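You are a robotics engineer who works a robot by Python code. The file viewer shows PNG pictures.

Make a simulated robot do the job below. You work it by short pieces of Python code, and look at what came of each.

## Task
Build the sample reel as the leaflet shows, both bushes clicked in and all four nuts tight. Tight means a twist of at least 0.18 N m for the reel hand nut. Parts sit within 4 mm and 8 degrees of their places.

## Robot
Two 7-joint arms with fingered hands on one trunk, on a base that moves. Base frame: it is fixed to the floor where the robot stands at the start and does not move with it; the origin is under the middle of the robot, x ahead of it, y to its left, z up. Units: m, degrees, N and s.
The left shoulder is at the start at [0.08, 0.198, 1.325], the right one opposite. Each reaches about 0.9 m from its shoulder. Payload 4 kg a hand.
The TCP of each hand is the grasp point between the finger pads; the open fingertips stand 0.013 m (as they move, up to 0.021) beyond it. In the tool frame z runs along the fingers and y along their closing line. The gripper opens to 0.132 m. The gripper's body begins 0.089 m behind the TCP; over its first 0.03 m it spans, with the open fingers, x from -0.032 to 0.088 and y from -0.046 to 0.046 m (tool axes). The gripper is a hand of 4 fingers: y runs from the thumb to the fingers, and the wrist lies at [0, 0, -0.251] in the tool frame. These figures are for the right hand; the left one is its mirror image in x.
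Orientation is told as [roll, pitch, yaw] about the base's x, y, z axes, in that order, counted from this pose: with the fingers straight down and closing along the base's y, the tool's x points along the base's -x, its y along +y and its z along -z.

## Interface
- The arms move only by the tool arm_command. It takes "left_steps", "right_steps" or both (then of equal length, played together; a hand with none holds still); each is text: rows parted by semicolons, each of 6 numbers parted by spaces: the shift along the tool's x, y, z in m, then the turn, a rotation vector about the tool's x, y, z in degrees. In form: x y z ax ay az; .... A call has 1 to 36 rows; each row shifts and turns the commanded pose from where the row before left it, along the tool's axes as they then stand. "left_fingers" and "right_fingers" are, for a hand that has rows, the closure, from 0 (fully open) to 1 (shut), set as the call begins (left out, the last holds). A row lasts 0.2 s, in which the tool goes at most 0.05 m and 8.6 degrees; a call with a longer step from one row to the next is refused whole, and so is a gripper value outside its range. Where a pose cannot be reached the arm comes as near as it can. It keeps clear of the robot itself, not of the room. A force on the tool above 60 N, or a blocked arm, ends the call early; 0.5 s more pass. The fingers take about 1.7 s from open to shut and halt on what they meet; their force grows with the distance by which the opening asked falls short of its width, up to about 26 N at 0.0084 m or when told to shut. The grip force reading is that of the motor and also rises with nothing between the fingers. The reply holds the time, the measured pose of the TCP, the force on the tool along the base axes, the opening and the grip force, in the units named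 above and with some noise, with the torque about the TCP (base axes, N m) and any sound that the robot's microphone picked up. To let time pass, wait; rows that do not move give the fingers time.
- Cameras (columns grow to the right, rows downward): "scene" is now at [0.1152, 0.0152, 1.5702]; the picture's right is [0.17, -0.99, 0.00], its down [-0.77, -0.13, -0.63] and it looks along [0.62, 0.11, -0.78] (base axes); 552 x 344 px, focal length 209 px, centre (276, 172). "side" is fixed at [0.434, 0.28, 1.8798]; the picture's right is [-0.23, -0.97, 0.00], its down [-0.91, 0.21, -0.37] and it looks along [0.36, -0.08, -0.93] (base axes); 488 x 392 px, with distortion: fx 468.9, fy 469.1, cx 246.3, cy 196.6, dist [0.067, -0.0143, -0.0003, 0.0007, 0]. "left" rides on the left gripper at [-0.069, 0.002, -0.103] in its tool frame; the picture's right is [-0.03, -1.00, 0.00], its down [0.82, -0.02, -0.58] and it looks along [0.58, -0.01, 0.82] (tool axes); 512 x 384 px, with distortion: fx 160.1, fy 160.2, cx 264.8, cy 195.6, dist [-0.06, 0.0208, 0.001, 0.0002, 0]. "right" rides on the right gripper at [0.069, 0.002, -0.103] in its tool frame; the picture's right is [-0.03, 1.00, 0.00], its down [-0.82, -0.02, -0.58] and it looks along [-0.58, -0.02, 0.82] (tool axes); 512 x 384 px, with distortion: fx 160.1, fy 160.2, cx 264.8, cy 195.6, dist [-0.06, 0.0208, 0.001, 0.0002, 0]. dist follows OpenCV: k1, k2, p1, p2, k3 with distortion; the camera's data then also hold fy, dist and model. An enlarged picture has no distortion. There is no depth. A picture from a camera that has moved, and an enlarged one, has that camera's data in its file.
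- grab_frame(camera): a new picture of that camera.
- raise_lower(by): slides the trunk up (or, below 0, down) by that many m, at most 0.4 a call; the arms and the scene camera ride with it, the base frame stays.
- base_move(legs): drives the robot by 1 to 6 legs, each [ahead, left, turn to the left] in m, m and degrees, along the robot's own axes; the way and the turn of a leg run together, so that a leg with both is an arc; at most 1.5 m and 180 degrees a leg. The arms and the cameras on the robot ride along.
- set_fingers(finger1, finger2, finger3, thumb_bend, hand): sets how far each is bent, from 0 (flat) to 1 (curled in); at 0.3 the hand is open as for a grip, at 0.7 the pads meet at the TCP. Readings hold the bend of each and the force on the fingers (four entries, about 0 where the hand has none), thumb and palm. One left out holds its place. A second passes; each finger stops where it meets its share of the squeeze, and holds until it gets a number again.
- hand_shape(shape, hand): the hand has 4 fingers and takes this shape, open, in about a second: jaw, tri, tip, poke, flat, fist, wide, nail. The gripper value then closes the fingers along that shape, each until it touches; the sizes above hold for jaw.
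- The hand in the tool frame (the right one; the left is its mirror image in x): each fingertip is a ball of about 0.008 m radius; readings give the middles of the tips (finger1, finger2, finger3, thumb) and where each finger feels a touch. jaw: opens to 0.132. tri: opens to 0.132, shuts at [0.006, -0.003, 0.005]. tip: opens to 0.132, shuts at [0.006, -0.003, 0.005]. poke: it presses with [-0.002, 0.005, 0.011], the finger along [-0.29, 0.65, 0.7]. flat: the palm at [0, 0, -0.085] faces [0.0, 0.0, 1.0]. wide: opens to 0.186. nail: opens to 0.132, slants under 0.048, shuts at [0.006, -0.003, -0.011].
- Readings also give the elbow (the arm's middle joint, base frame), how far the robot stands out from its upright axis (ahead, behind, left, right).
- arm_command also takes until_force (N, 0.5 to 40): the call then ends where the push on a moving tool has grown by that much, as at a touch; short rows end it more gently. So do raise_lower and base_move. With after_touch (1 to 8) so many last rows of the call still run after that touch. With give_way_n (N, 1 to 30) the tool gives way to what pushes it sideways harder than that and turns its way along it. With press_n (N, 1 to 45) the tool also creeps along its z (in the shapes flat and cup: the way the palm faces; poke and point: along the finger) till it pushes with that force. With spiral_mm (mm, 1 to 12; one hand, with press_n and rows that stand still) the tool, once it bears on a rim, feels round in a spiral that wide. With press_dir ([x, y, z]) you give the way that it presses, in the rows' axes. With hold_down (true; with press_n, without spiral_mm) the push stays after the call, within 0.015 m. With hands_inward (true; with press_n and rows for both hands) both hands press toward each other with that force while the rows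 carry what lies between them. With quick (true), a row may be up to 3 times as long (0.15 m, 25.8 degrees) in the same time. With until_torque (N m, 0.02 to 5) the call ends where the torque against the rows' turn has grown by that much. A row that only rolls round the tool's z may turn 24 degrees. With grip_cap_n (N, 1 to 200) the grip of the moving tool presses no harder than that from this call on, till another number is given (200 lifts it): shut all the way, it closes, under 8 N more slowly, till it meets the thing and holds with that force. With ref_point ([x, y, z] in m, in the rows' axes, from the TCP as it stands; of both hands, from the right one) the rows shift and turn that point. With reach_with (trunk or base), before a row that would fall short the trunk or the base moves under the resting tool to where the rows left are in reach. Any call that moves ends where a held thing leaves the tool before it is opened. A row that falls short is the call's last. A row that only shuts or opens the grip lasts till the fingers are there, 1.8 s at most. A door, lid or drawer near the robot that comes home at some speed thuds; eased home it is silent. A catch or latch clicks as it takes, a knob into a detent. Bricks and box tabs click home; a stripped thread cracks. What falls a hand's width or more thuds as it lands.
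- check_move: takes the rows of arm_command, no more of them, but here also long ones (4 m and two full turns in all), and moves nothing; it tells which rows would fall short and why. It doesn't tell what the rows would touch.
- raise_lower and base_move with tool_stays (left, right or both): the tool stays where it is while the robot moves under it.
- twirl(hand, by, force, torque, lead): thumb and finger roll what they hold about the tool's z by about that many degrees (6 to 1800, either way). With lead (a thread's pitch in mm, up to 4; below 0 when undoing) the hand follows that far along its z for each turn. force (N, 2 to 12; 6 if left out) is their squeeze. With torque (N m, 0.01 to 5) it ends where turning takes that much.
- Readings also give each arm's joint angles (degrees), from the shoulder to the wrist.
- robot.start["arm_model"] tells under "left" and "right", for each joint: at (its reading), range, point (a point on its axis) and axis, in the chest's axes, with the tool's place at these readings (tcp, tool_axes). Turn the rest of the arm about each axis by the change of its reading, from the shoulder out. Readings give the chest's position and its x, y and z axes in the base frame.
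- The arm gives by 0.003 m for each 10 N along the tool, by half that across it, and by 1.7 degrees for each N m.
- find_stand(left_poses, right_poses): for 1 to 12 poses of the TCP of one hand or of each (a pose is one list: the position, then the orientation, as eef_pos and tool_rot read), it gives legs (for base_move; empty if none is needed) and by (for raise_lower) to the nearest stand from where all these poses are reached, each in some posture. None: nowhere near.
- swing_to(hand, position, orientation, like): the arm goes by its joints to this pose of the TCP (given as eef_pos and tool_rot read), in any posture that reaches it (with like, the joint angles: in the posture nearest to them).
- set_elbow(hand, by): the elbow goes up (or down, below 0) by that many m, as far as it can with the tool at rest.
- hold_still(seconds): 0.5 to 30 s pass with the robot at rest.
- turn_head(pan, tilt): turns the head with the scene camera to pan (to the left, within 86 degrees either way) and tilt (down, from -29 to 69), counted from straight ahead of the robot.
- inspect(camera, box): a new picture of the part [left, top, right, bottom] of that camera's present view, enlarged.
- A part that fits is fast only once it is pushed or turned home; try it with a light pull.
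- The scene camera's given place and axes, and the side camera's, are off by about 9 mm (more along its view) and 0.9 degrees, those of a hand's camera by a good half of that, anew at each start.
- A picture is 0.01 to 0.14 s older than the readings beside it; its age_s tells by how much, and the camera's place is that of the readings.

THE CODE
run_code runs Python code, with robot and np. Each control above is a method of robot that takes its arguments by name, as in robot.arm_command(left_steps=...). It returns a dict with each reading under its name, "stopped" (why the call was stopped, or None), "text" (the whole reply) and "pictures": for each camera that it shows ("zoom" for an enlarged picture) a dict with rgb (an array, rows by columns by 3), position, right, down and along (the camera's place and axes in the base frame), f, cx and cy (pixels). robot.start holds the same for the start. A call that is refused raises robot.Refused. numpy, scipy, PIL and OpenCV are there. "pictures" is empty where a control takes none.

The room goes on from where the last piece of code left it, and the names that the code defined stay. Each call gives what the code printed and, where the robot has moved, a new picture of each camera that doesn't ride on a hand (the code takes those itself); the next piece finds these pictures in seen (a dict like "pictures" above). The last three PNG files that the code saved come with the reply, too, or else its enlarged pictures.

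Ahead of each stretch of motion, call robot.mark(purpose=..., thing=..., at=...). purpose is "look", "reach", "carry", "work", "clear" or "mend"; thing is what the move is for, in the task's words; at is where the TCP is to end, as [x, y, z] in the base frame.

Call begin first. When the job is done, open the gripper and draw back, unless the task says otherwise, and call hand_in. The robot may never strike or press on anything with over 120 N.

Request:
begin()

```text
The code runs in /workdir/runs/start0.
clock: 0.0
left_eef_pos: [0.4325, 0.3064, 0.9871]
left_tool_rot: [0.0, -0.1, 0.0]
left_contact_force: [0.4, -1.2, 0.6]
left_moment: [0.0, -0.01, -0.01]
left_grip_width: 0.1319
left_gripper_force: 0.1
left_shape: jaw
left_bend: [0.3, 0.3, 0.3, 0.3]
left_finger forces: [0.1, 0.1, 0.1, 0.0, 0.0, 0.0]
left_fingertips: [[-0.018, 0.0739, 0.0052], [0.0172, 0.0741, 0.0052], [0.0175, -0.0732, 0.0055], [-0.0178, -0.0739, 0.0049]]
left_joint angles: [17.1, -32.1, 95.2, 52.8, 66.9, -155.9, 139.8]
left_elbow: [0.1543, 0.221, 1.137]
right_eef_pos: [0.3899, -0.008, 0.986]
right_tool_rot: [0.0, 0.1, 0.1]
right_contact_force: [-0.4, 0.3, 0.1]
right_moment: [-0.02, 0.01, 0.02]
right_grip_width: 0.1316
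right_gripper_force: 0.0
right_shape: jaw
right_bend: [0.3, 0.3, 0.3, 0.3]
right_finger forces: [0.1, 0.0, 0.0, 0.0, 0.1, 0.0]
right_fingertips: [[0.0193, 0.074, 0.0051], [-0.0184, 0.0737, 0.0047], [-0.018, -0.0742, 0.0055], [0.0181, -0.0739, 0.0055]]
right_joint angles: [-31.6, -31.8, 91.1, 58.8, 105.8, 163.9, 47.4]
right_elbow: [0.1417, -0.1566, 1.1265]
trunk travel left (down, up): [-0.734, 0.106]
robot x, y, heading: [0.0019, -0.0023, -0.1]
stands out: [0.527, 0.275, 0.39, 0.322]
chest position: [0.001, 0.0005, 1.3235]
chest axes: [[1.0, 0.0, -0.0015], [0.0, 1.0, -0.0006], [0.0015, 0.0006, 1.0]]
head pan, tilt: [9.8, 51.0]
at 0 s; pictures: scene, side
```

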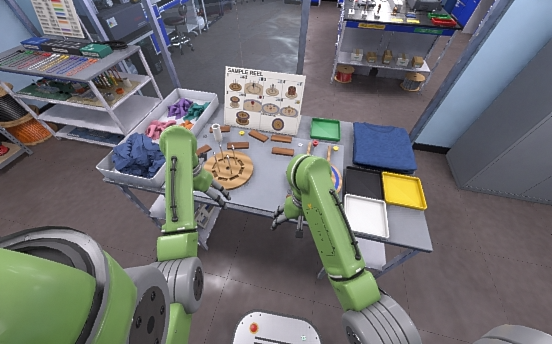

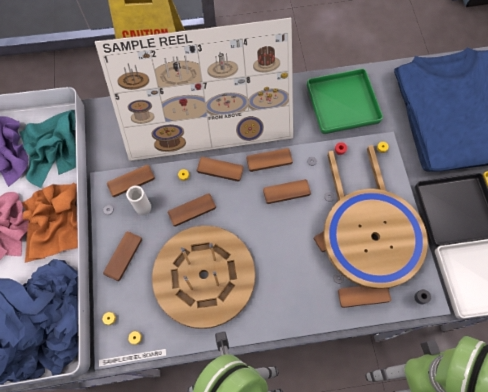

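```python
from PIL import Image
import cv2
def save(p,name,scale=1):
    im=Image.fromarray(p['rgb'].astype(np.uint8))
    if scale!=1: im=im.resize((int(im.width*scale),int(im.height*scale)),Image.LANCZOS)
    im.save(name)
r=robot.inspect(camera='side',box=[90,10,300,170])
print(r.keys()); print({k:(v if k!='rgb' else v.shape) for k,v in r['pictures']['zoom'].items()})
save(r['pictures']['zoom'],'a.png')
r=robot.inspect(camera='scene',box=[215,58,315,142])
print({k:(v if k!='rgb' else v.shape) for k,v in r['pictures']['zoom'].items()})
save(r['pictures']['zoom'],'b.png')
print(robot.start.keys())
print(robot.start['arm_model'])
```

```text
dict_keys(['stopped', 'text', '2.34 times; it has an f, cx and cy of its own', 'pictures'])
{'position': array([0.434 , 0.28  , 1.8798]), 'right': array([-0.226 , -0.9741,  0.    ]), 'down': array([-0.9068,  0.2103, -0.3654]), 'along': array([ 0.356 , -0.0826, -0.9308]), 'f': 1095.7, 'cx': 362.6, 'cy': 442.1, 'age_s': 0.091, 'rgb': (392, 488, 3)}
{'position': array([0.1152, 0.0152, 1.5702]), 'right': array([ 1.695e-01, -9.855e-01,  3.000e-04]), 'down': array([-0.7673, -0.1322, -0.6276]), 'along': array([ 0.6185,  0.1061, -0.7786]), 'f': 855.8, 'cx': 321.0, 'cy': 466.9, 'age_s': 0.092, 'rgb': (344, 552, 3)}
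dict_keys(['stopped', 'text', 'clock', 'left_eef_pos', 'left_tool_rot', 'left_contact_force', 'left_moment', 'left_grip_width', 'left_gripper_force', 'left_shape', 'left_bend', 'left_finger forces', 'left_fingertips', 'left_joint angles', 'left_elbow', 'right_eef_pos', 'right_tool_rot', 'right_contact_force', 'right_moment', 'right_grip_width', 'right_gripper_force', 'right_shape', 'right_bend', 'right_finger forces', 'right_fingertips', 'right_joint angles', 'right_elbow', 'trunk travel left (down, up)', 'robot x, y, heading', 'stands out', 'chest position', 'chest axes', 'head pan, tilt', 'pictures', 'arm_model'])
{'left': {'at': [17.09, -32.14, 95.19, 52.76, 66.85, -155.88, 139.76], 'range': [[-107.0, 107.0], [-66.0, 124.0], [-26.0, 95.0], [2.0, 147.0], [-164.0, 164.0], [-164.0, 164.0], [-172.0, 172.0]], 'point': [[0.0779, 0.1967, 0.1004], [0.0781, 0.1967, 0.0004], [-0.0071, 0.1706, -0.142], [0.1516, 0.2194, -0.1857], [0.2506, 0.2498, -0.1755], [0.429, 0.3047, -0.0848], [0.4292, 0.3048, -0.1548]], 'axis': [[-0.0015, -0.0006, 1.0], [0.2939, -0.9558, -0.0001], [0.2939, -0.9558, -0.0001], [0.2939, -0.9558, -0.0001], [-0.8598, -0.2643, -0.4369], [-0.6624, -0.5599, 0.4977], [-0.0027, -0.0014, 1.0]], 'slides': [False, False, False, False, False, False, False], 'tcp': [0.4297, 0.305, -0.3362], 'tool_axes': [[-1.0, 0.0002, -0.0027], [0.0002, 1.0, 0.0013], [0.0027, 0.0014, -1.0]]}, 'right': {'at': [-31.6, -31.8, 91.07, 58.81, 105.79, 163.88, 47.4], 'range': [[-107.0, 107.0], [-66.0, 124.0], [-26.0, 95.0], [2.0, 147.0], [-164.0, 164.0], [-164.0, 164.0], [-172.0, 172.0]], 'point': [[0.0779, -0.1984, 0.1002], [0.0781, -0.1983, 0.0001], [0.0029, -0.2446, -0.1427], [0.1416, -0.1593, -0.1973], [0.2294, -0.1053, -0.183], [0.3852, -0.0094, -0.0851], [0.3853, -0.0094, -0.1551]], 'axis':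 [[0.0015, 0.0006, -1.0], [0.524, -0.8517, 0.0003], [0.524, -0.8517, 0.0003], [0.524, -0.8517, 0.0003], [0.7508, 0.462, 0.472], [0.5872, 0.6377, -0.4986], [0.002, 0.0006, -1.0]], 'slides': [False, False, False, False, False, False, False], 'tcp': [0.3857, -0.0092, -0.3364], 'tool_axes': [[-1.0, 0.0001, -0.002], [0.0001, 1.0, 0.0006], [0.002, 0.0006, -1.0]]}}
at 0 s; pictures: a.png, b.png
```

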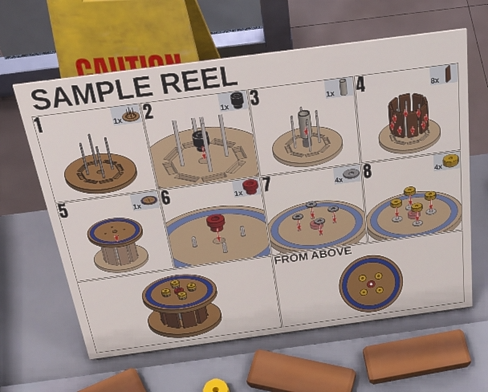

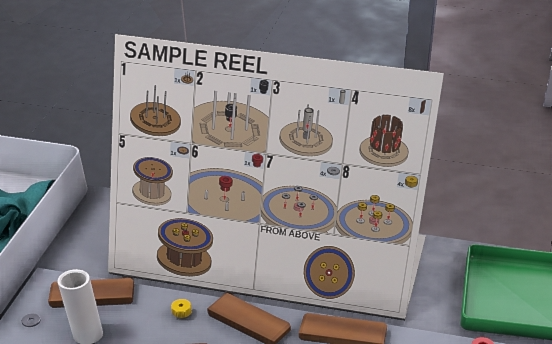

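```python
def zoom(cam,box,name=None,scale=2):
    r=robot.inspect(camera=cam,box=box)
    p=r['pictures']['zoom']
    if name: save(p,name,scale)
    return p
p=zoom('side',[98,42,200,112],'a.png')
p=zoom('side',[190,25,296,100],'b.png')
p=zoom('side',[108,85,210,160],'c.png')
```

```text
at 0 s; pictures: a.png, b.png, c.png
```

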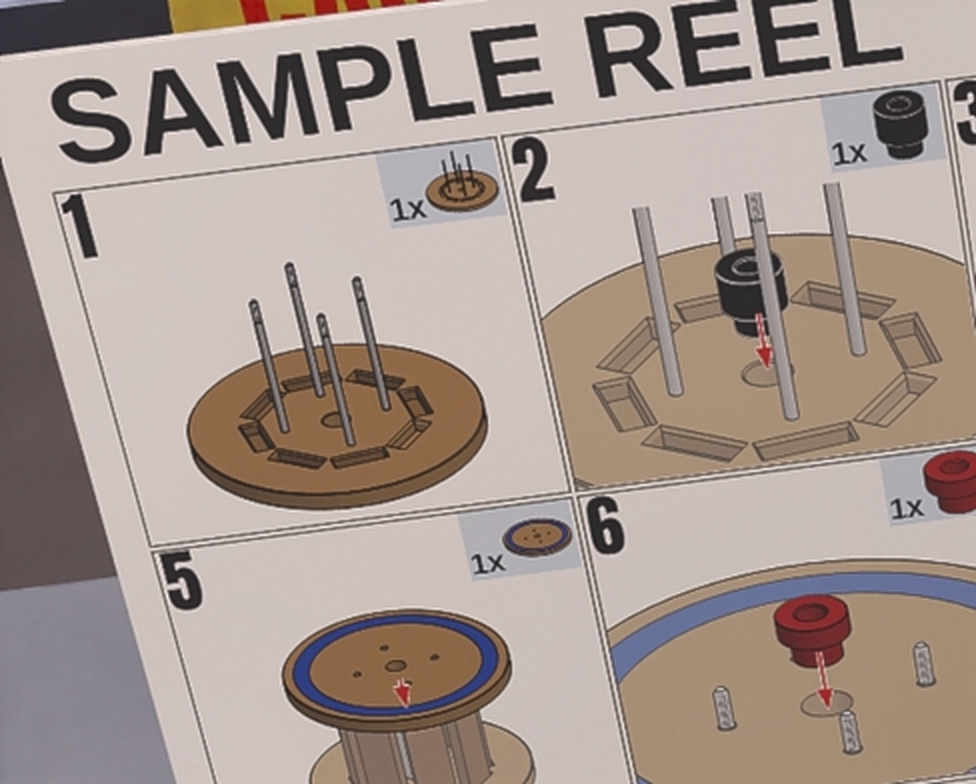

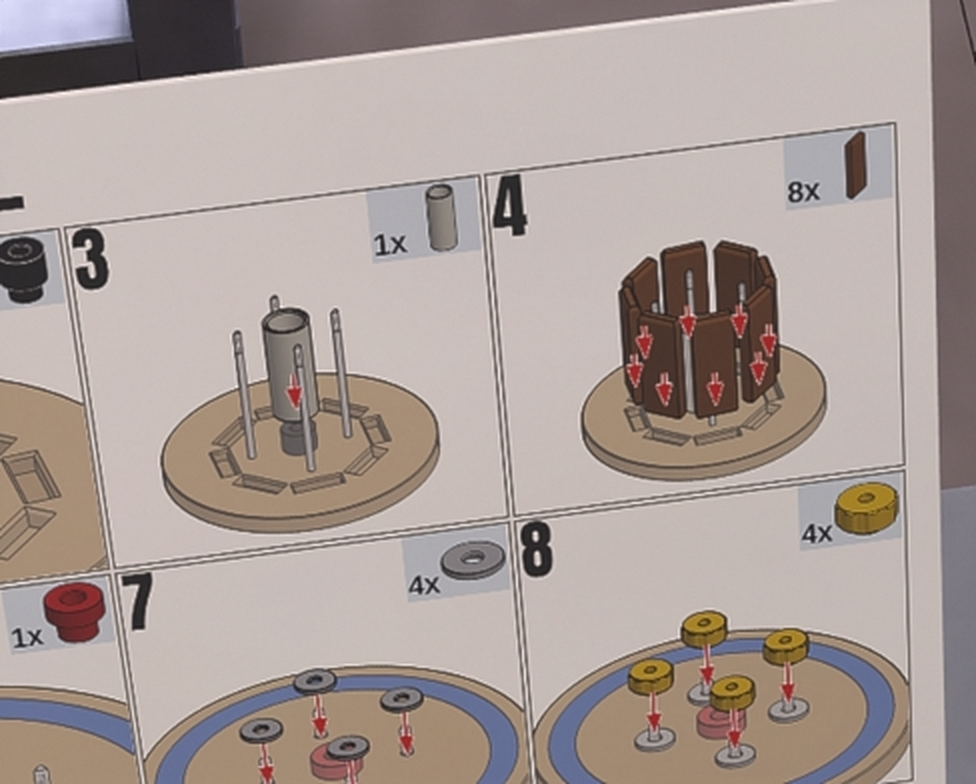

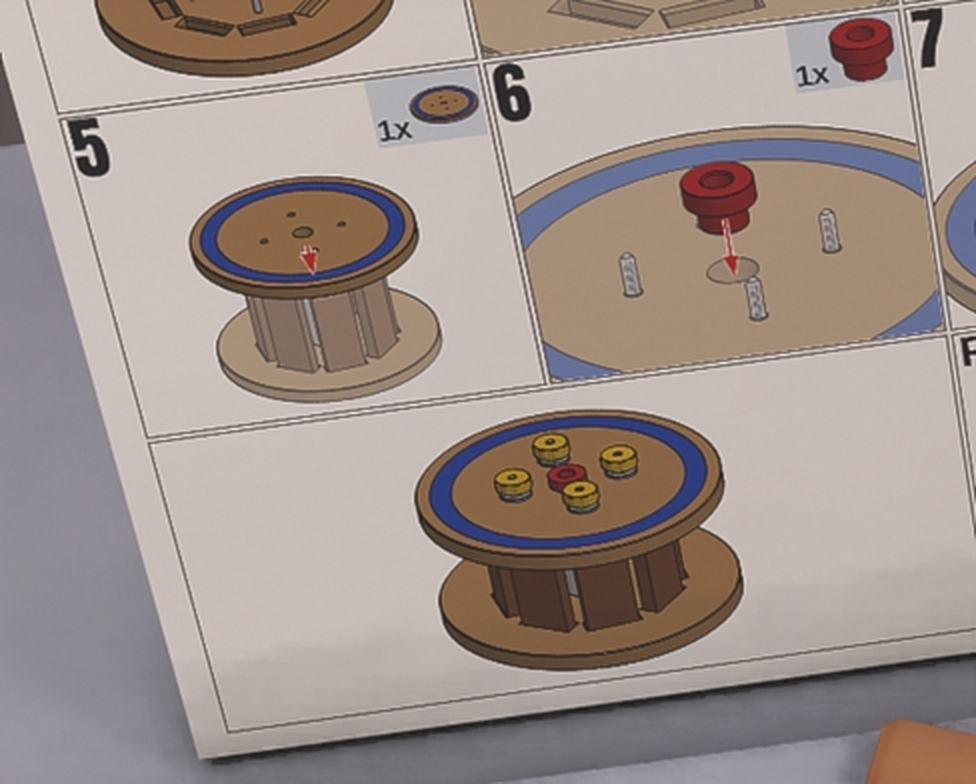

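```python
p=zoom('side',[200,70,300,150],'a.png')
p=zoom('side',[140,215,270,335],'b.png')
p=zoom('side',[305,135,445,315],'c.png')
```

```text
at 0 s; pictures: a.png, b.png, c.png
```

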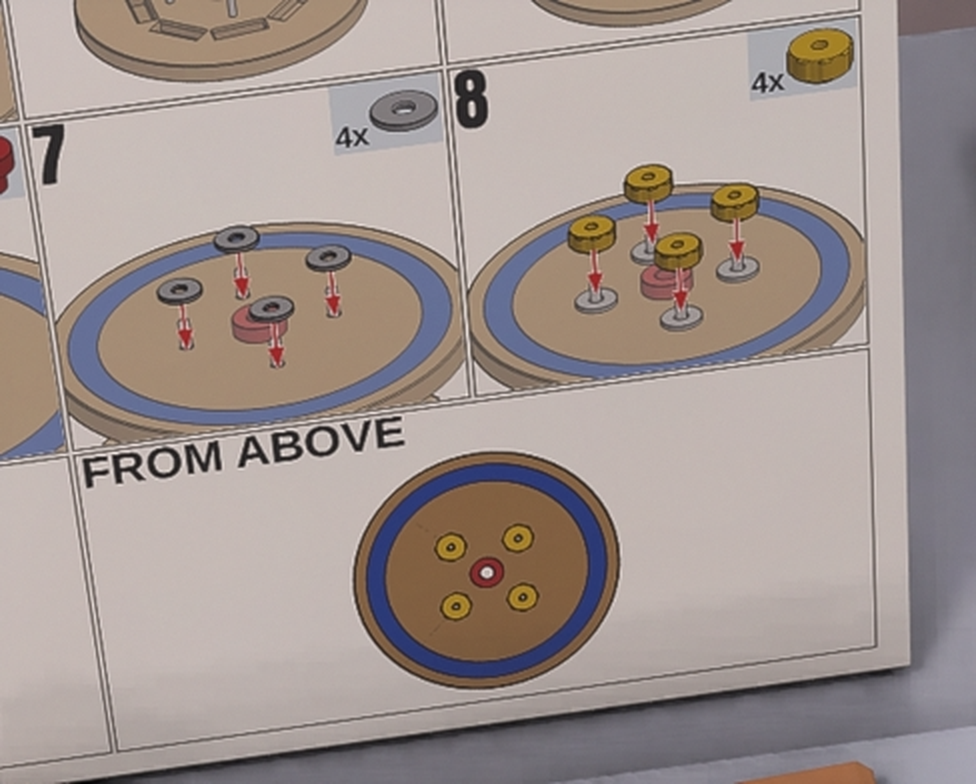

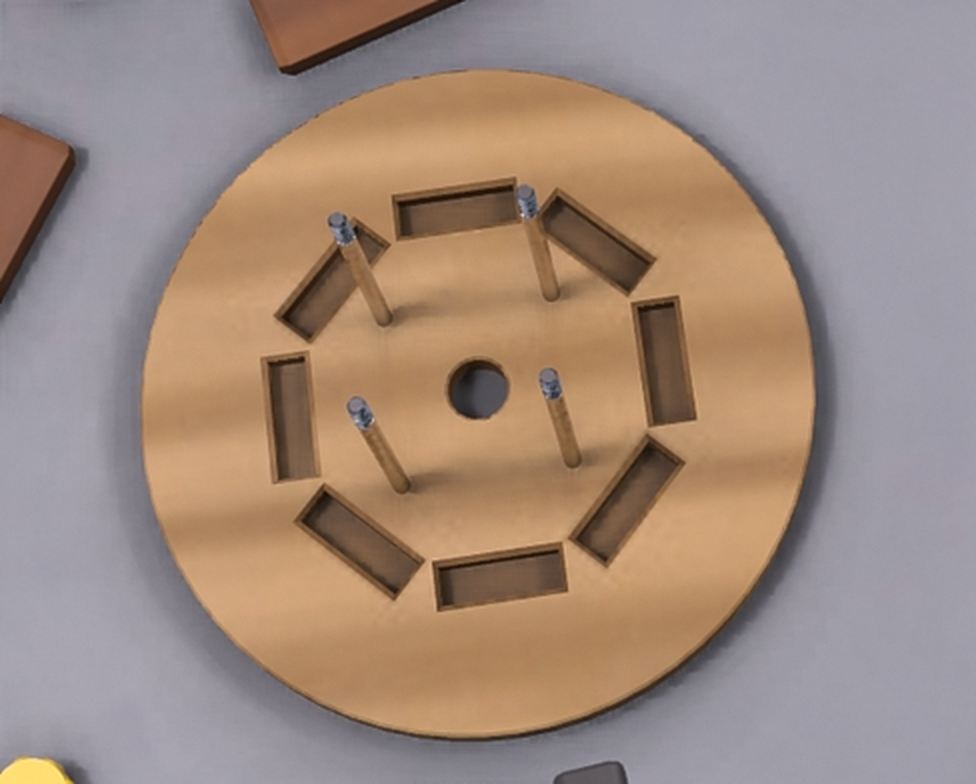

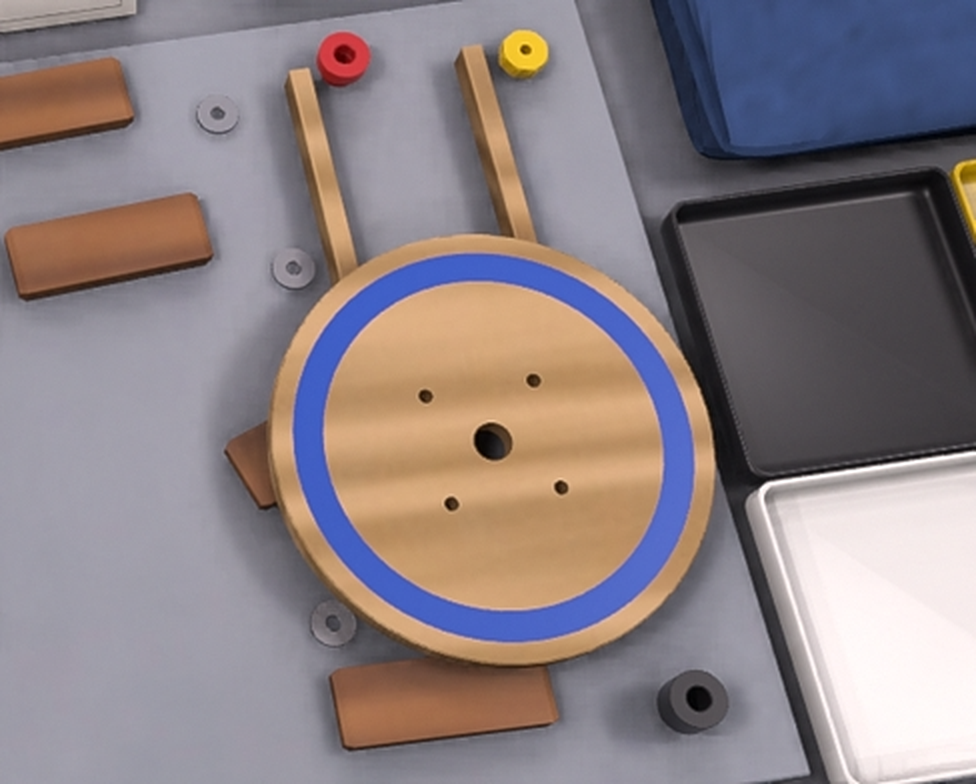

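```python
p=zoom('side',[90,150,240,270],'a.png')
p=zoom('scene',[280,130,360,210],'b.png')
p=zoom('scene',[185,115,285,200],'c.png')
```

```text
at 0 s; pictures: a.png, b.png, c.png
```

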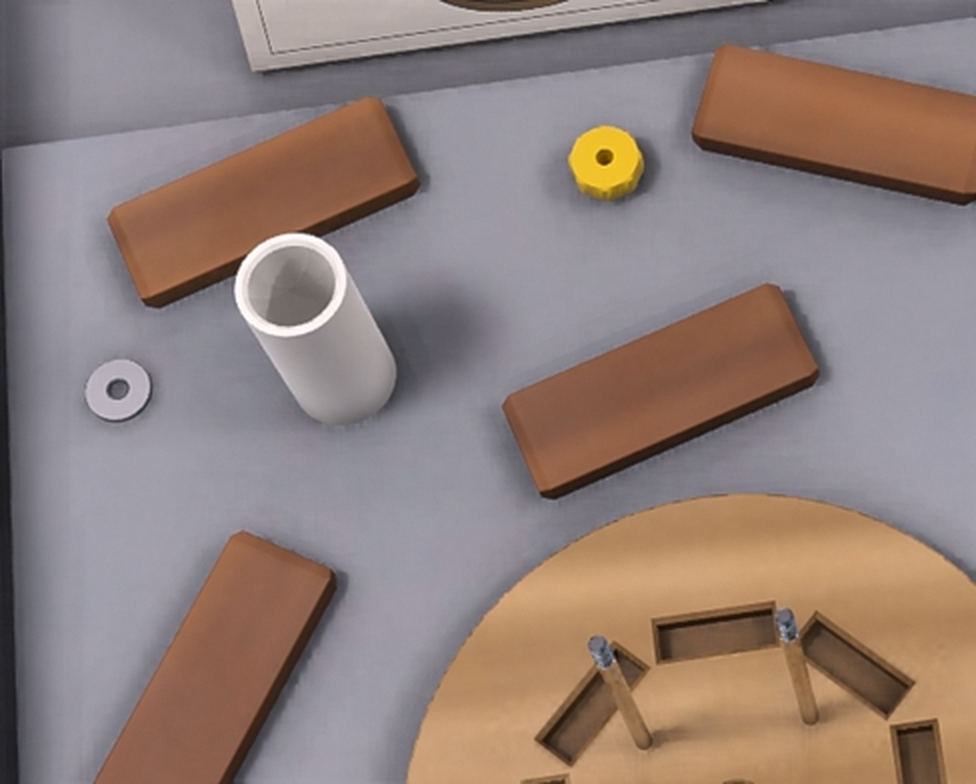

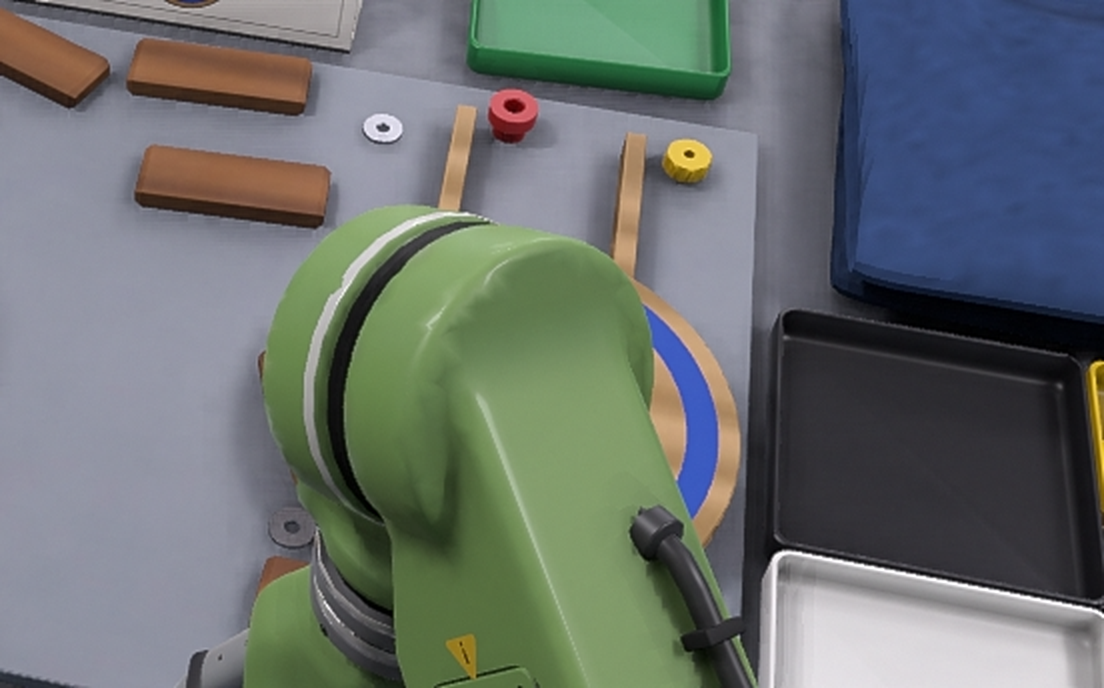

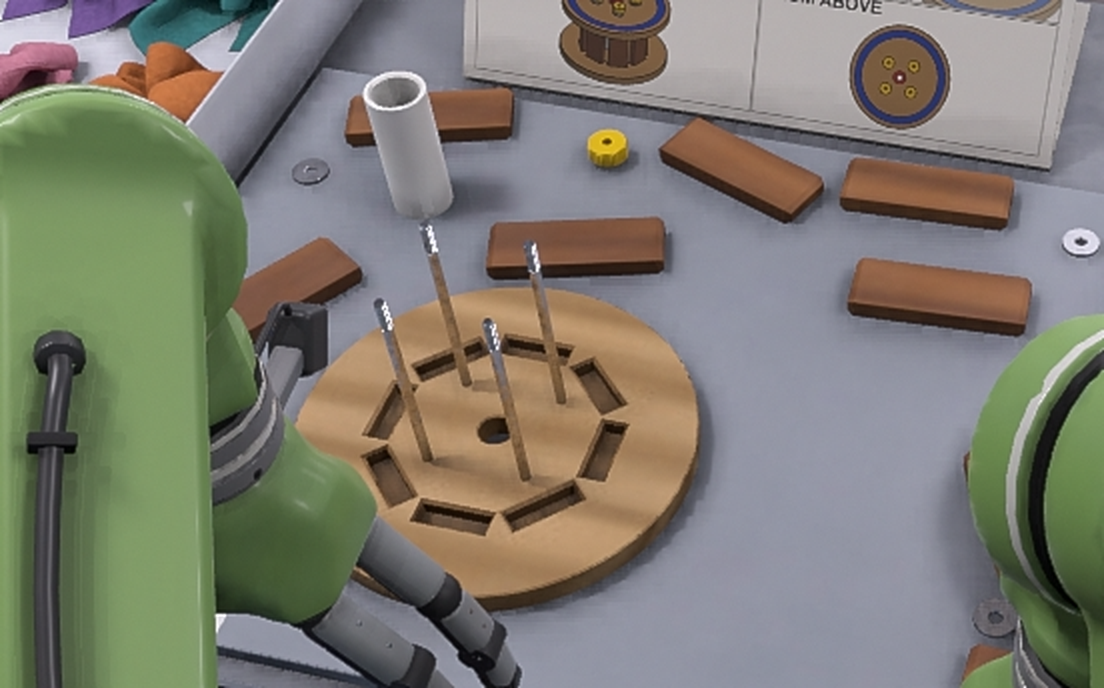

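```python
for c,n in (('left','a.png'),('right','b.png')):
    r=robot.grab_frame(camera=c)
    p=r['pictures'][c]; print({k:(v if k!='rgb' else v.shape) for k,v in p.items()})
    save(p,n,2)
p=zoom('side',[85,270,205,375],'c.png')
```

```text
{'position': array([0.5017, 0.3085, 1.0897]), 'right': array([ 0.0249, -0.9997,  0.0013]), 'down': array([-0.8162, -0.0196,  0.5774]), 'along': array([-0.5772, -0.0155, -0.8165]), 'f': 160.1, 'cx': 264.8, 'cy': 195.6, 'fy': 160.2, 'dist': array([-0.06  ,  0.0208,  0.001 ,  0.0002,  0.    ]), 'model': 'radial', 'age_s': 0.09, 'rgb': (384, 512, 3)}
{'position': array([ 0.32  , -0.0063,  1.091 ]), 'right': array([0.0244, 0.9997, 0.0016]), 'down': array([ 0.8159, -0.0208,  0.5779]), 'along': array([ 0.5777, -0.0127, -0.8161]), 'f': 160.1, 'cx': 264.8, 'cy': 195.6, 'fy': 160.2, 'dist': array([-0.06  ,  0.0208,  0.001 ,  0.0002,  0.    ]), 'model': 'radial', 'age_s': 0.111, 'rgb': (384, 512, 3)}
at 0 s; pictures: a.png, b.png, c.png
```

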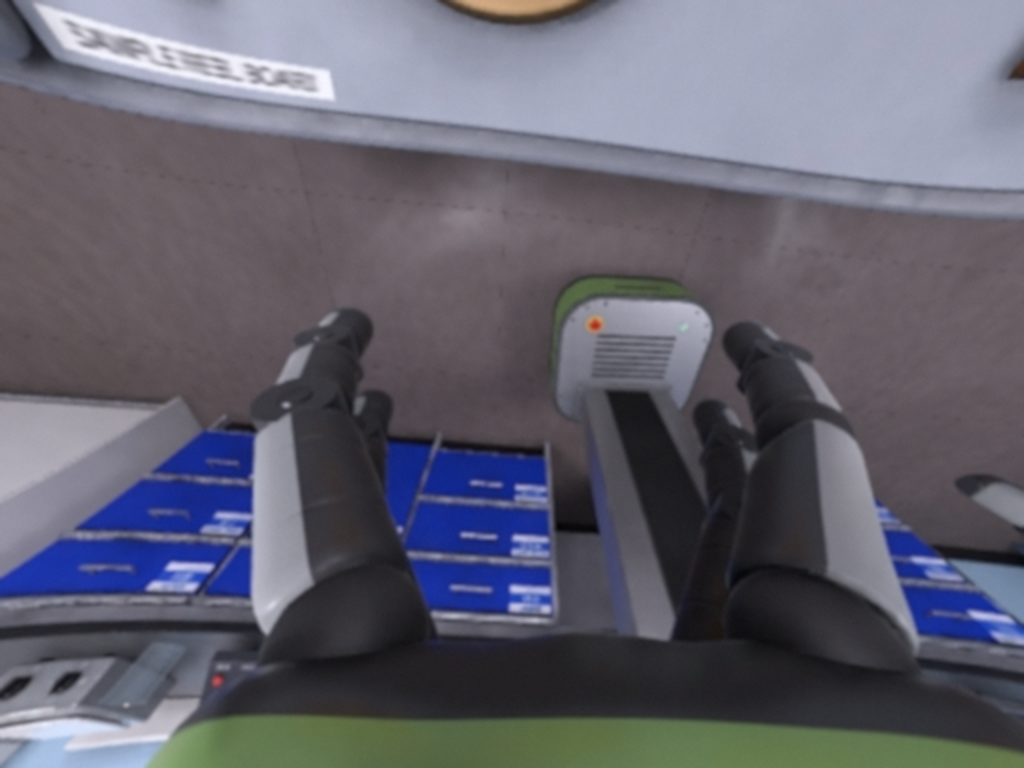

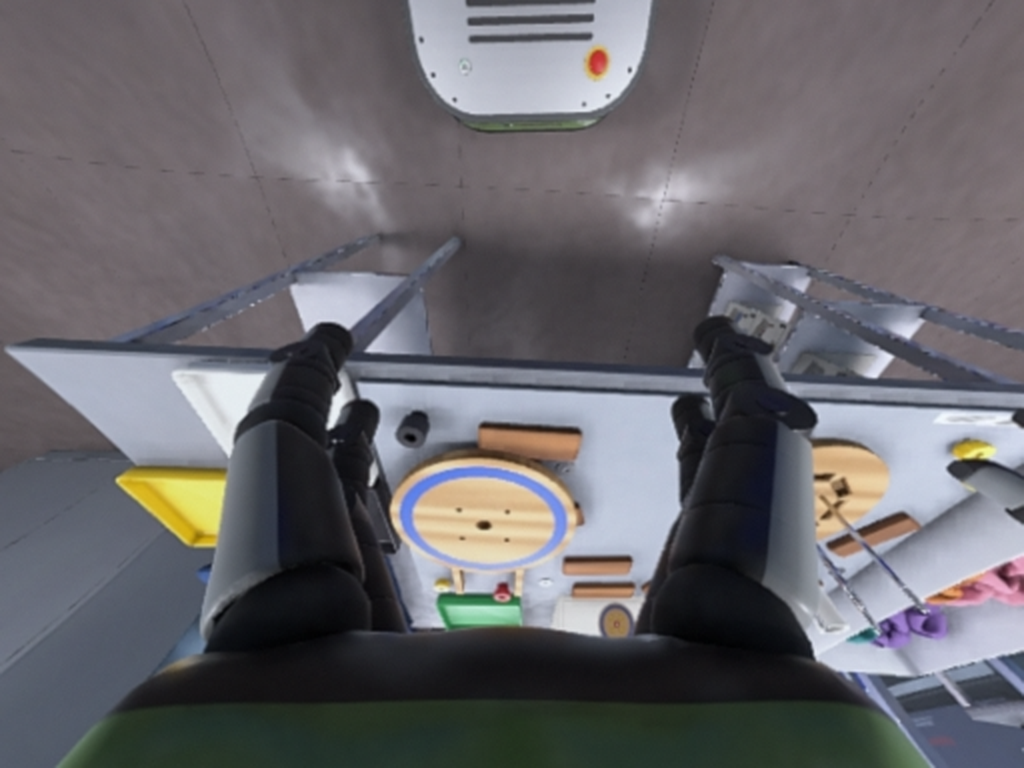

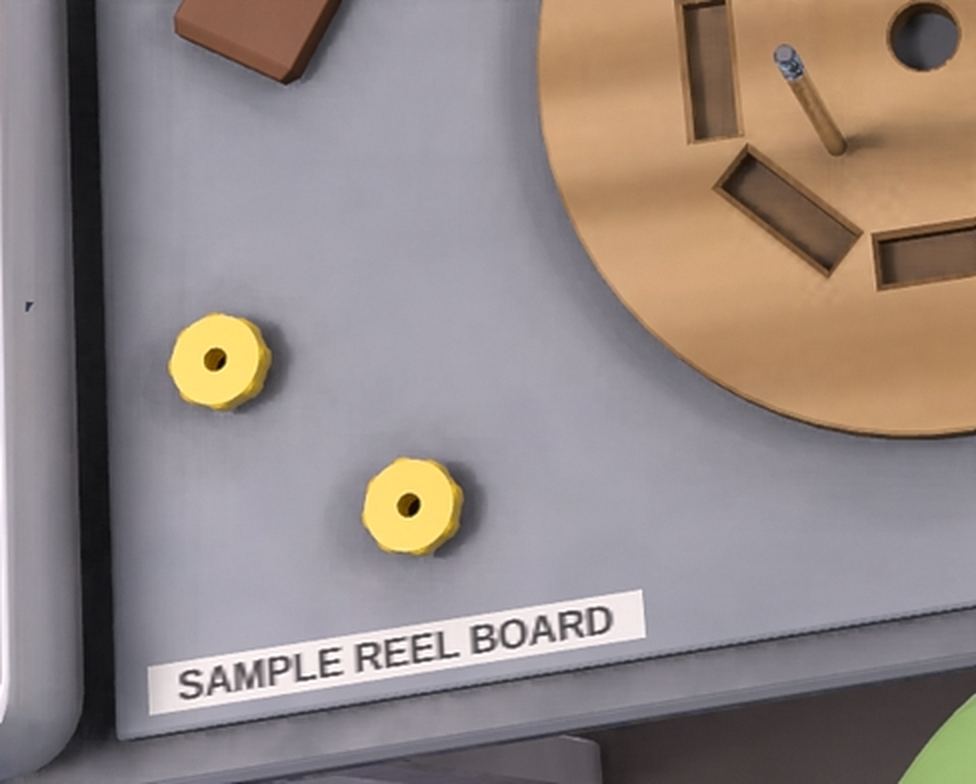

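```python
import pickle, os
PICS={}
def Z(cam,box,key,name=None,scale=2):
    p=robot.inspect(camera=cam,box=box)['pictures']['zoom']
    p['cam']=cam
    PICS[key]=p
    if name: save(p,name,scale)
    return p
def ray(p,u,v):
    x=(u-p['cx'])/p['f']; y=(v-p['cy'])/p.get('fy',p['f'])
    if 'dist' in p:
        xy=cv2.undistortPoints(np.array([[[u,v]]],float),np.array([[p['f'],0,p['cx']],[0,p['fy'],p['cy']],[0,0,1]]),np.array(p['dist'],float))[0,0]
        x,y=xy
    d=p['along']+x*p['right']+y*p['down']
    return np.array(p['position'],float),d/np.linalg.norm(d)
def tri(rays):
    A=np.zeros((3,3));b=np.zeros(3)
    for o,d in rays:
        M=np.eye(3)-np.outer(d,d);A+=M;b+=M@o
    X=np.linalg.solve(A,b)
    return X,[np.linalg.norm(np.cross(X-o,d)) for o,d in rays]
def onz(p,u,v,z):
    o,d=ray(p,u,v); return o+d*(z-o[2])/d[2]
def proj(p,X):
    d=np.array(X)-p['position']; z=d@p['along']
    return np.array([p['cx']+p['f']*(d@p['right'])/z,p['cy']+p.get('fy',p['f'])*(d@p['down'])/z])
p=Z('side',[163,238,245,304],'s_base','a.png');print(p['f'],p['cx'],p['cy'])
p=Z('scene',[195,135,265,190],'h_base','b.png');print(p['f'],p['cx'],p['cy'])
p=Z('right',[190,195,310,300],'r_fl','c.png');print(p['f'],p['cx'],p['cy'])
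```

```text
2796.1 495.6 -246.5
1307.1 563.7 231.4
568.4 310.6 2.4
at 0 s; pictures: a.png, b.png, c.png
```

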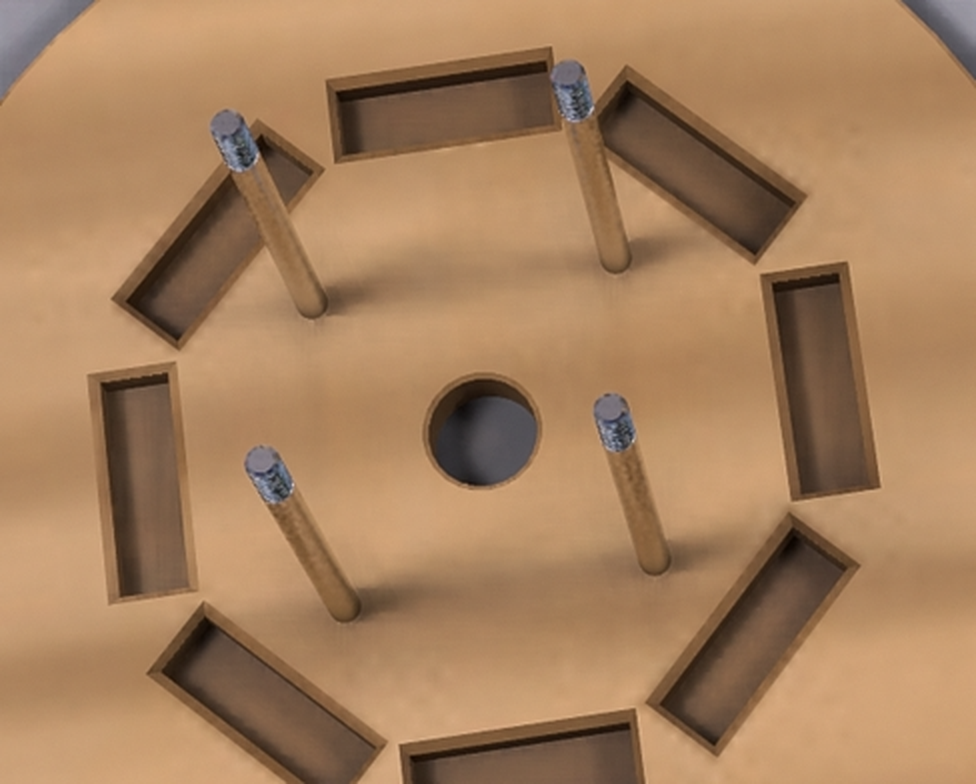

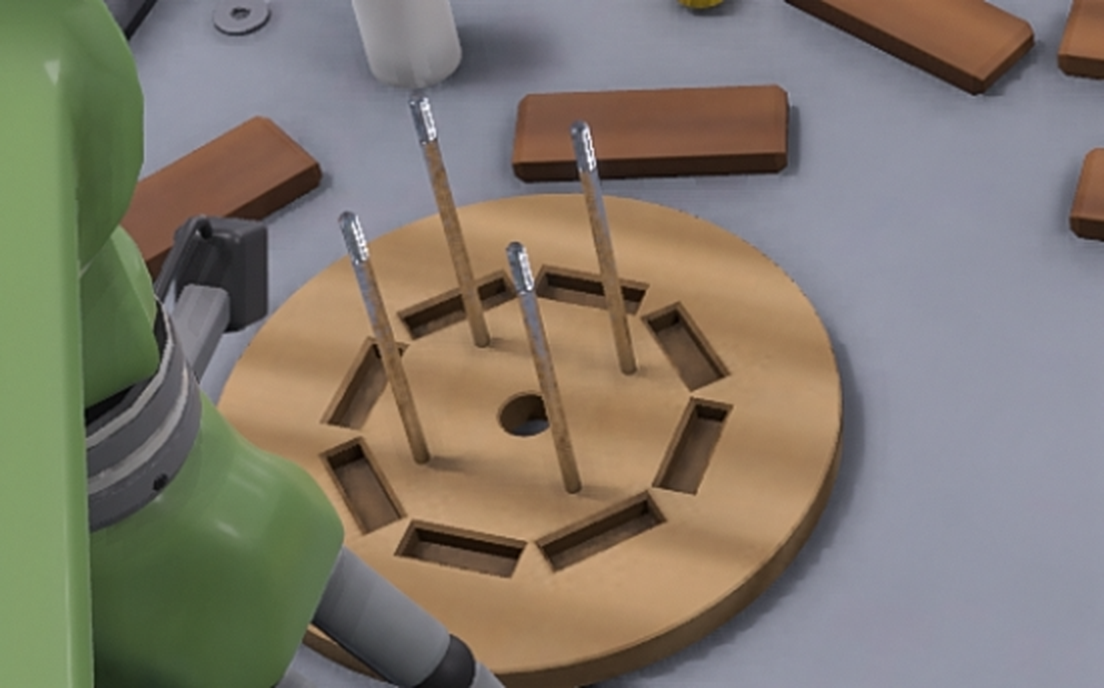

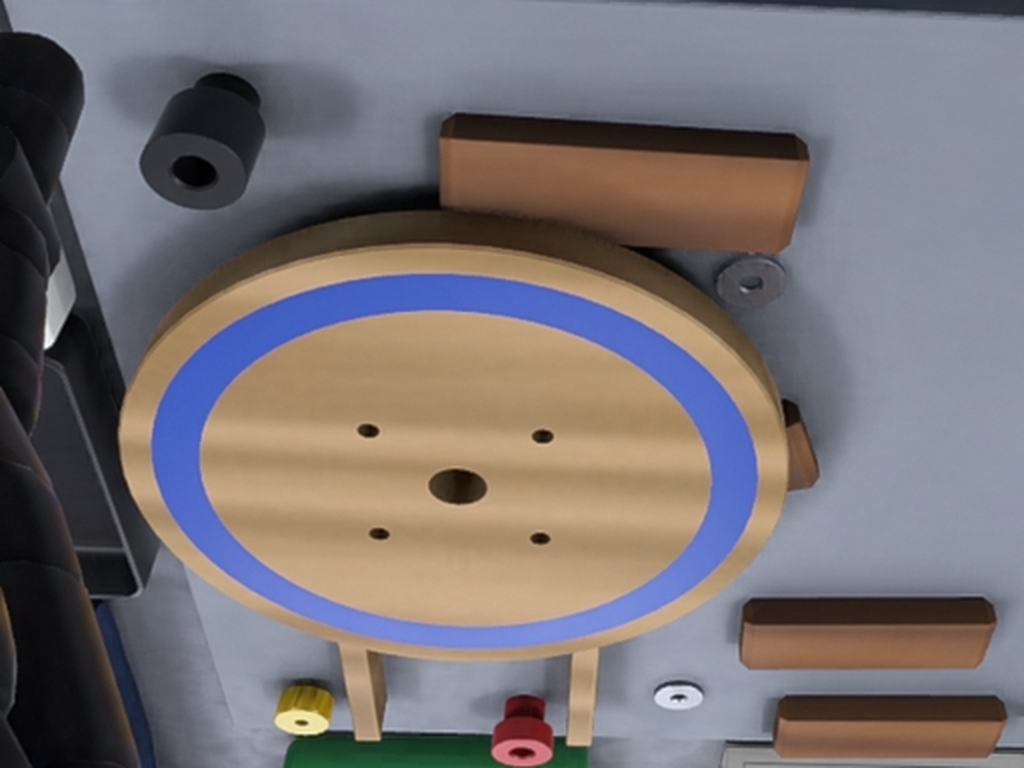

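```python
np.set_printoptions(precision=4,suppress=True,linewidth=160)
def R2(key,u,v): return ray(PICS[key],u/2,v/2)
def O2(key,u,v,z): return onz(PICS[key],u/2,v/2,z)
for n,a,b in [('hole',(482,431),(525,414)),('At',(227,124),(418,98)),('Bt',(568,74),(580,128)),('Ct',(610,407),(515,248)),('Dt',(261,460),(347,217)),
              ('Ab',(313,305),(482,342)),('Bb',(616,258),(628,368)),('Cb',(655,561),(573,487)),('Db',(345,608),(422,457))]:
    print(n,*tri([R2('s_base',*a),R2('h_base',*b)]))
p=Z('side',[310,185,440,290],'s_fl','a.png')
p=Z('side',[320,255,440,320],'s_fr','b.png')
p=Z('side',[300,135,400,215],'s_far','c.png')
```

```text
hole [0.6657 0.3238 0.8611] [np.float64(0.0022722011398439096), np.float64(0.0022722011398440957)]
At [0.6994 0.35   0.9774] [np.float64(0.0018814986151690924), np.float64(0.0018814986151691568)]
Bt [0.6949 0.2933 0.9775] [np.float64(0.0020401538219274903), np.float64(0.0020401538219275437)]
Ct [0.6385 0.2972 0.9784] [np.float64(0.0014093137943816984), np.float64(0.0014093137943816873)]
Dt [0.6431 0.3541 0.9776] [np.float64(0.0012706933476043596), np.float64(0.0012706933476042109)]
Ab [0.6959 0.3498 0.8609] [np.float64(0.002323566753141889), np.float64(0.002323566753142087)]
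Bb [0.6914 0.2934 0.8627] [np.float64(0.0023958401590700815), np.float64(0.002395840159070123)]
Cb [0.6352 0.2971 0.8627] [np.float64(0.0015383650059350152), np.float64(0.0015383650059348406)]
Db [0.6399 0.3536 0.8615] [np.float64(0.0014031543553859405), np.float64(0.0014031543553859264)]
at 0 s; pictures: a.png, b.png, c.png
```

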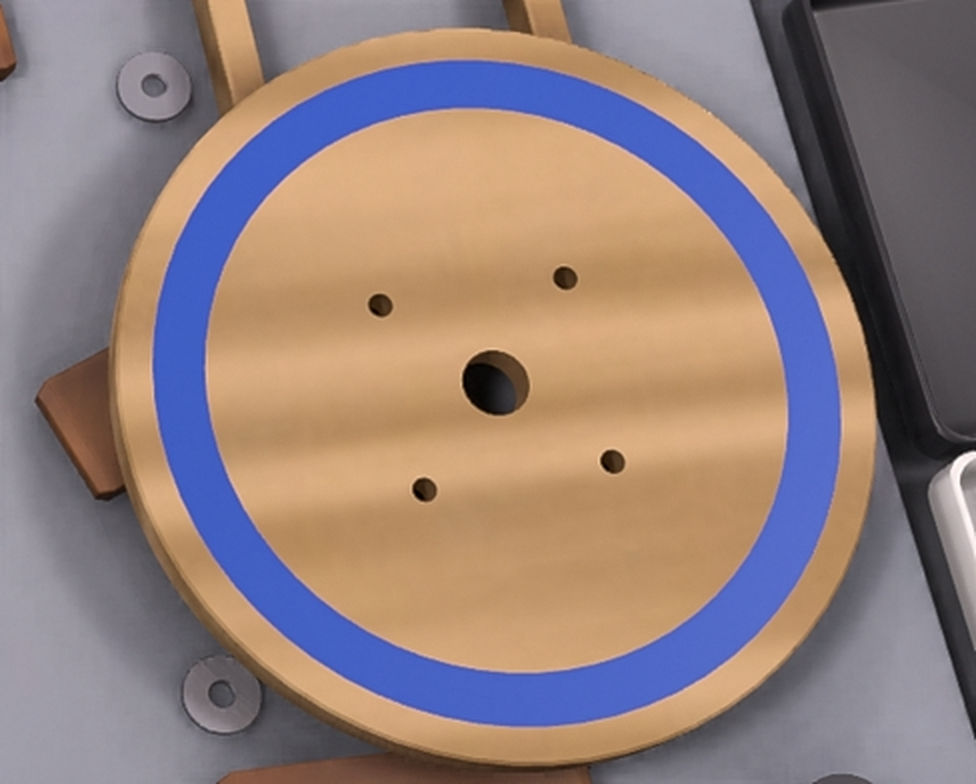

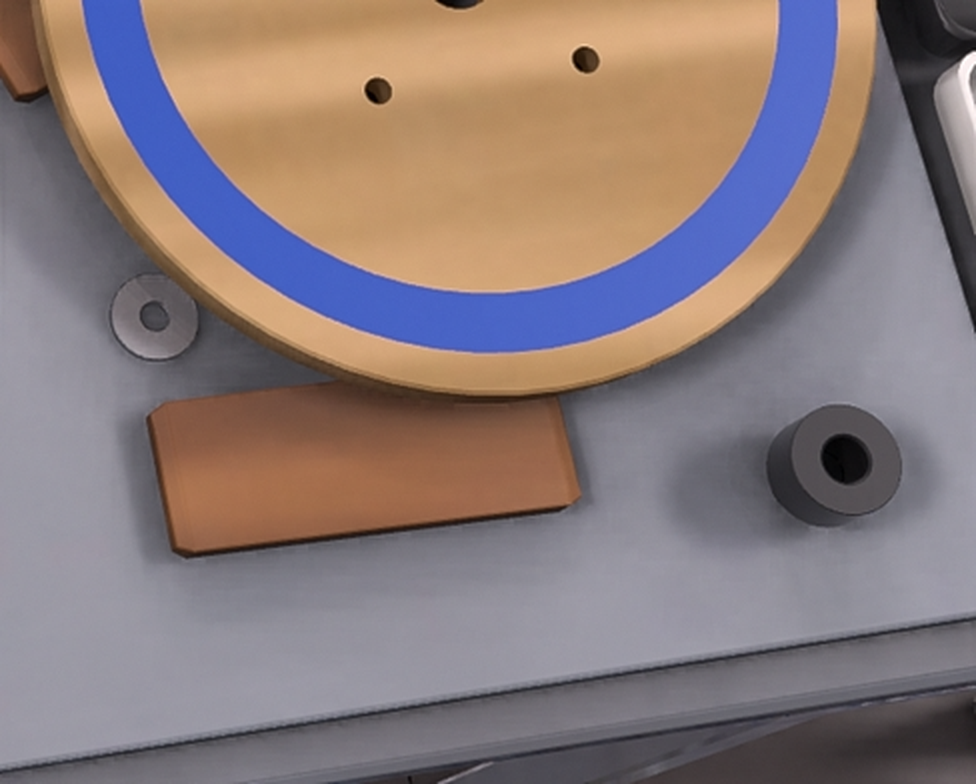

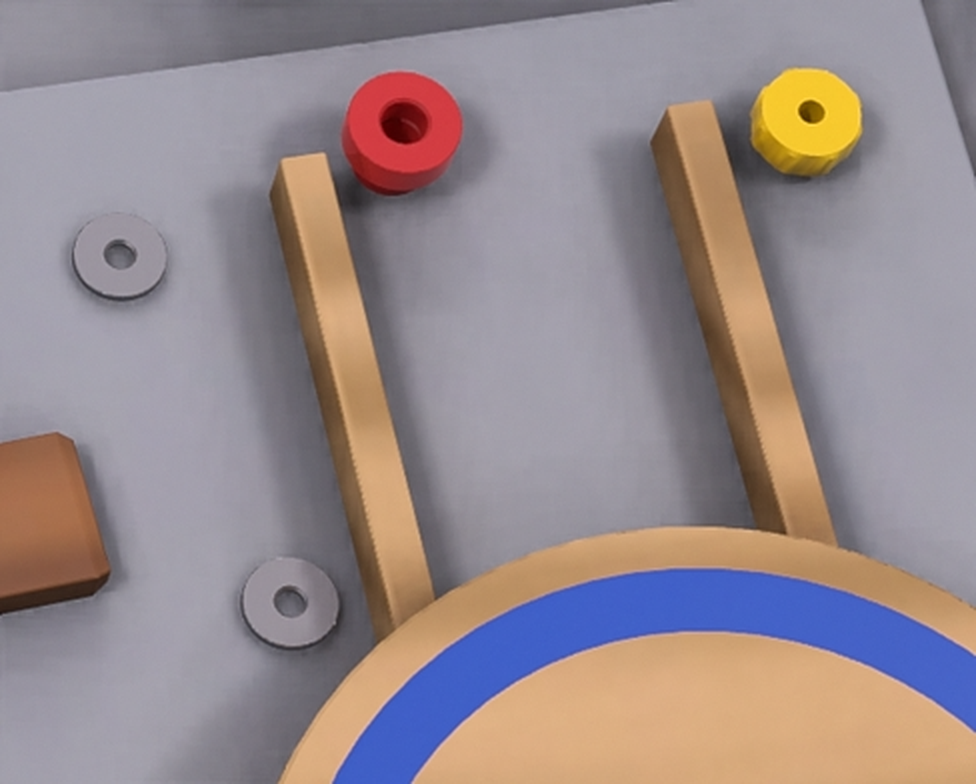

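```python
for n,k,a,b in [('c','s_fl',(496,382),(458,486)),('FL','s_fl',(380,305),(540,538)),('FR','s_fl',(565,277),(379,534)),('NL','s_fl',(425,489),(542,436)),('NR','s_fl',(612,461),(368,431)),
  ('w_near','s_fl',(221,693),(751,282)),('w_far','s_far',(120,255),(679,696)),('red','s_far',(404,120),(522,751)),('nut','s_far',(811,111),(302,722)),('black','s_fr',(846,459),(194,171)),
  ('barL1','s_far',(283,158),(590,746)),('barL2','s_far',(326,154),(567,745)),('barR1','s_far',(669,105),(380,740)),('barR2','s_far',(711,101),(356,740))]:
    X,e=tri([R2(k,*a),R2('r_fl',*b)]); print(n,X,round(e[0],4))
p=Z('scene',[296,136,348,170],'h_far','a.png')
p=Z('right',[255,235,305,272],'r_st','b.png')
p=Z('side',[300,215,360,265],'s_st','c.png')
```

```text
c [ 0.6608 -0.0666  0.8788] 0.001
FL [ 0.6915 -0.0411  0.8791] 0.0016
FR [ 0.6869 -0.0965  0.8799] 0.0006
NL [ 0.6348 -0.0368  0.8781] 0.0017
NR [ 0.6299 -0.0915  0.8791] 0.0006
w_near [0.5961 0.0311 0.85  ] 0.0034
w_far [0.8843 0.0092 0.8463] 0.0023
red [ 0.8958 -0.0639  0.8641] 0.0013
nut [ 0.8774 -0.1637  0.8589] 0.0
black [ 0.5143 -0.1177  0.8843] 0.0008
barL1 [ 0.893  -0.0324  0.8634] 0.0018
barL2 [ 0.8916 -0.0429  0.8635] 0.0016
barR1 [ 0.885  -0.1283  0.8635] 0.0004
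barR2 [ 0.8835 -0.1387  0.864 ] 0.0005
at 0 s; pictures: a.png, b.png, c.png
```

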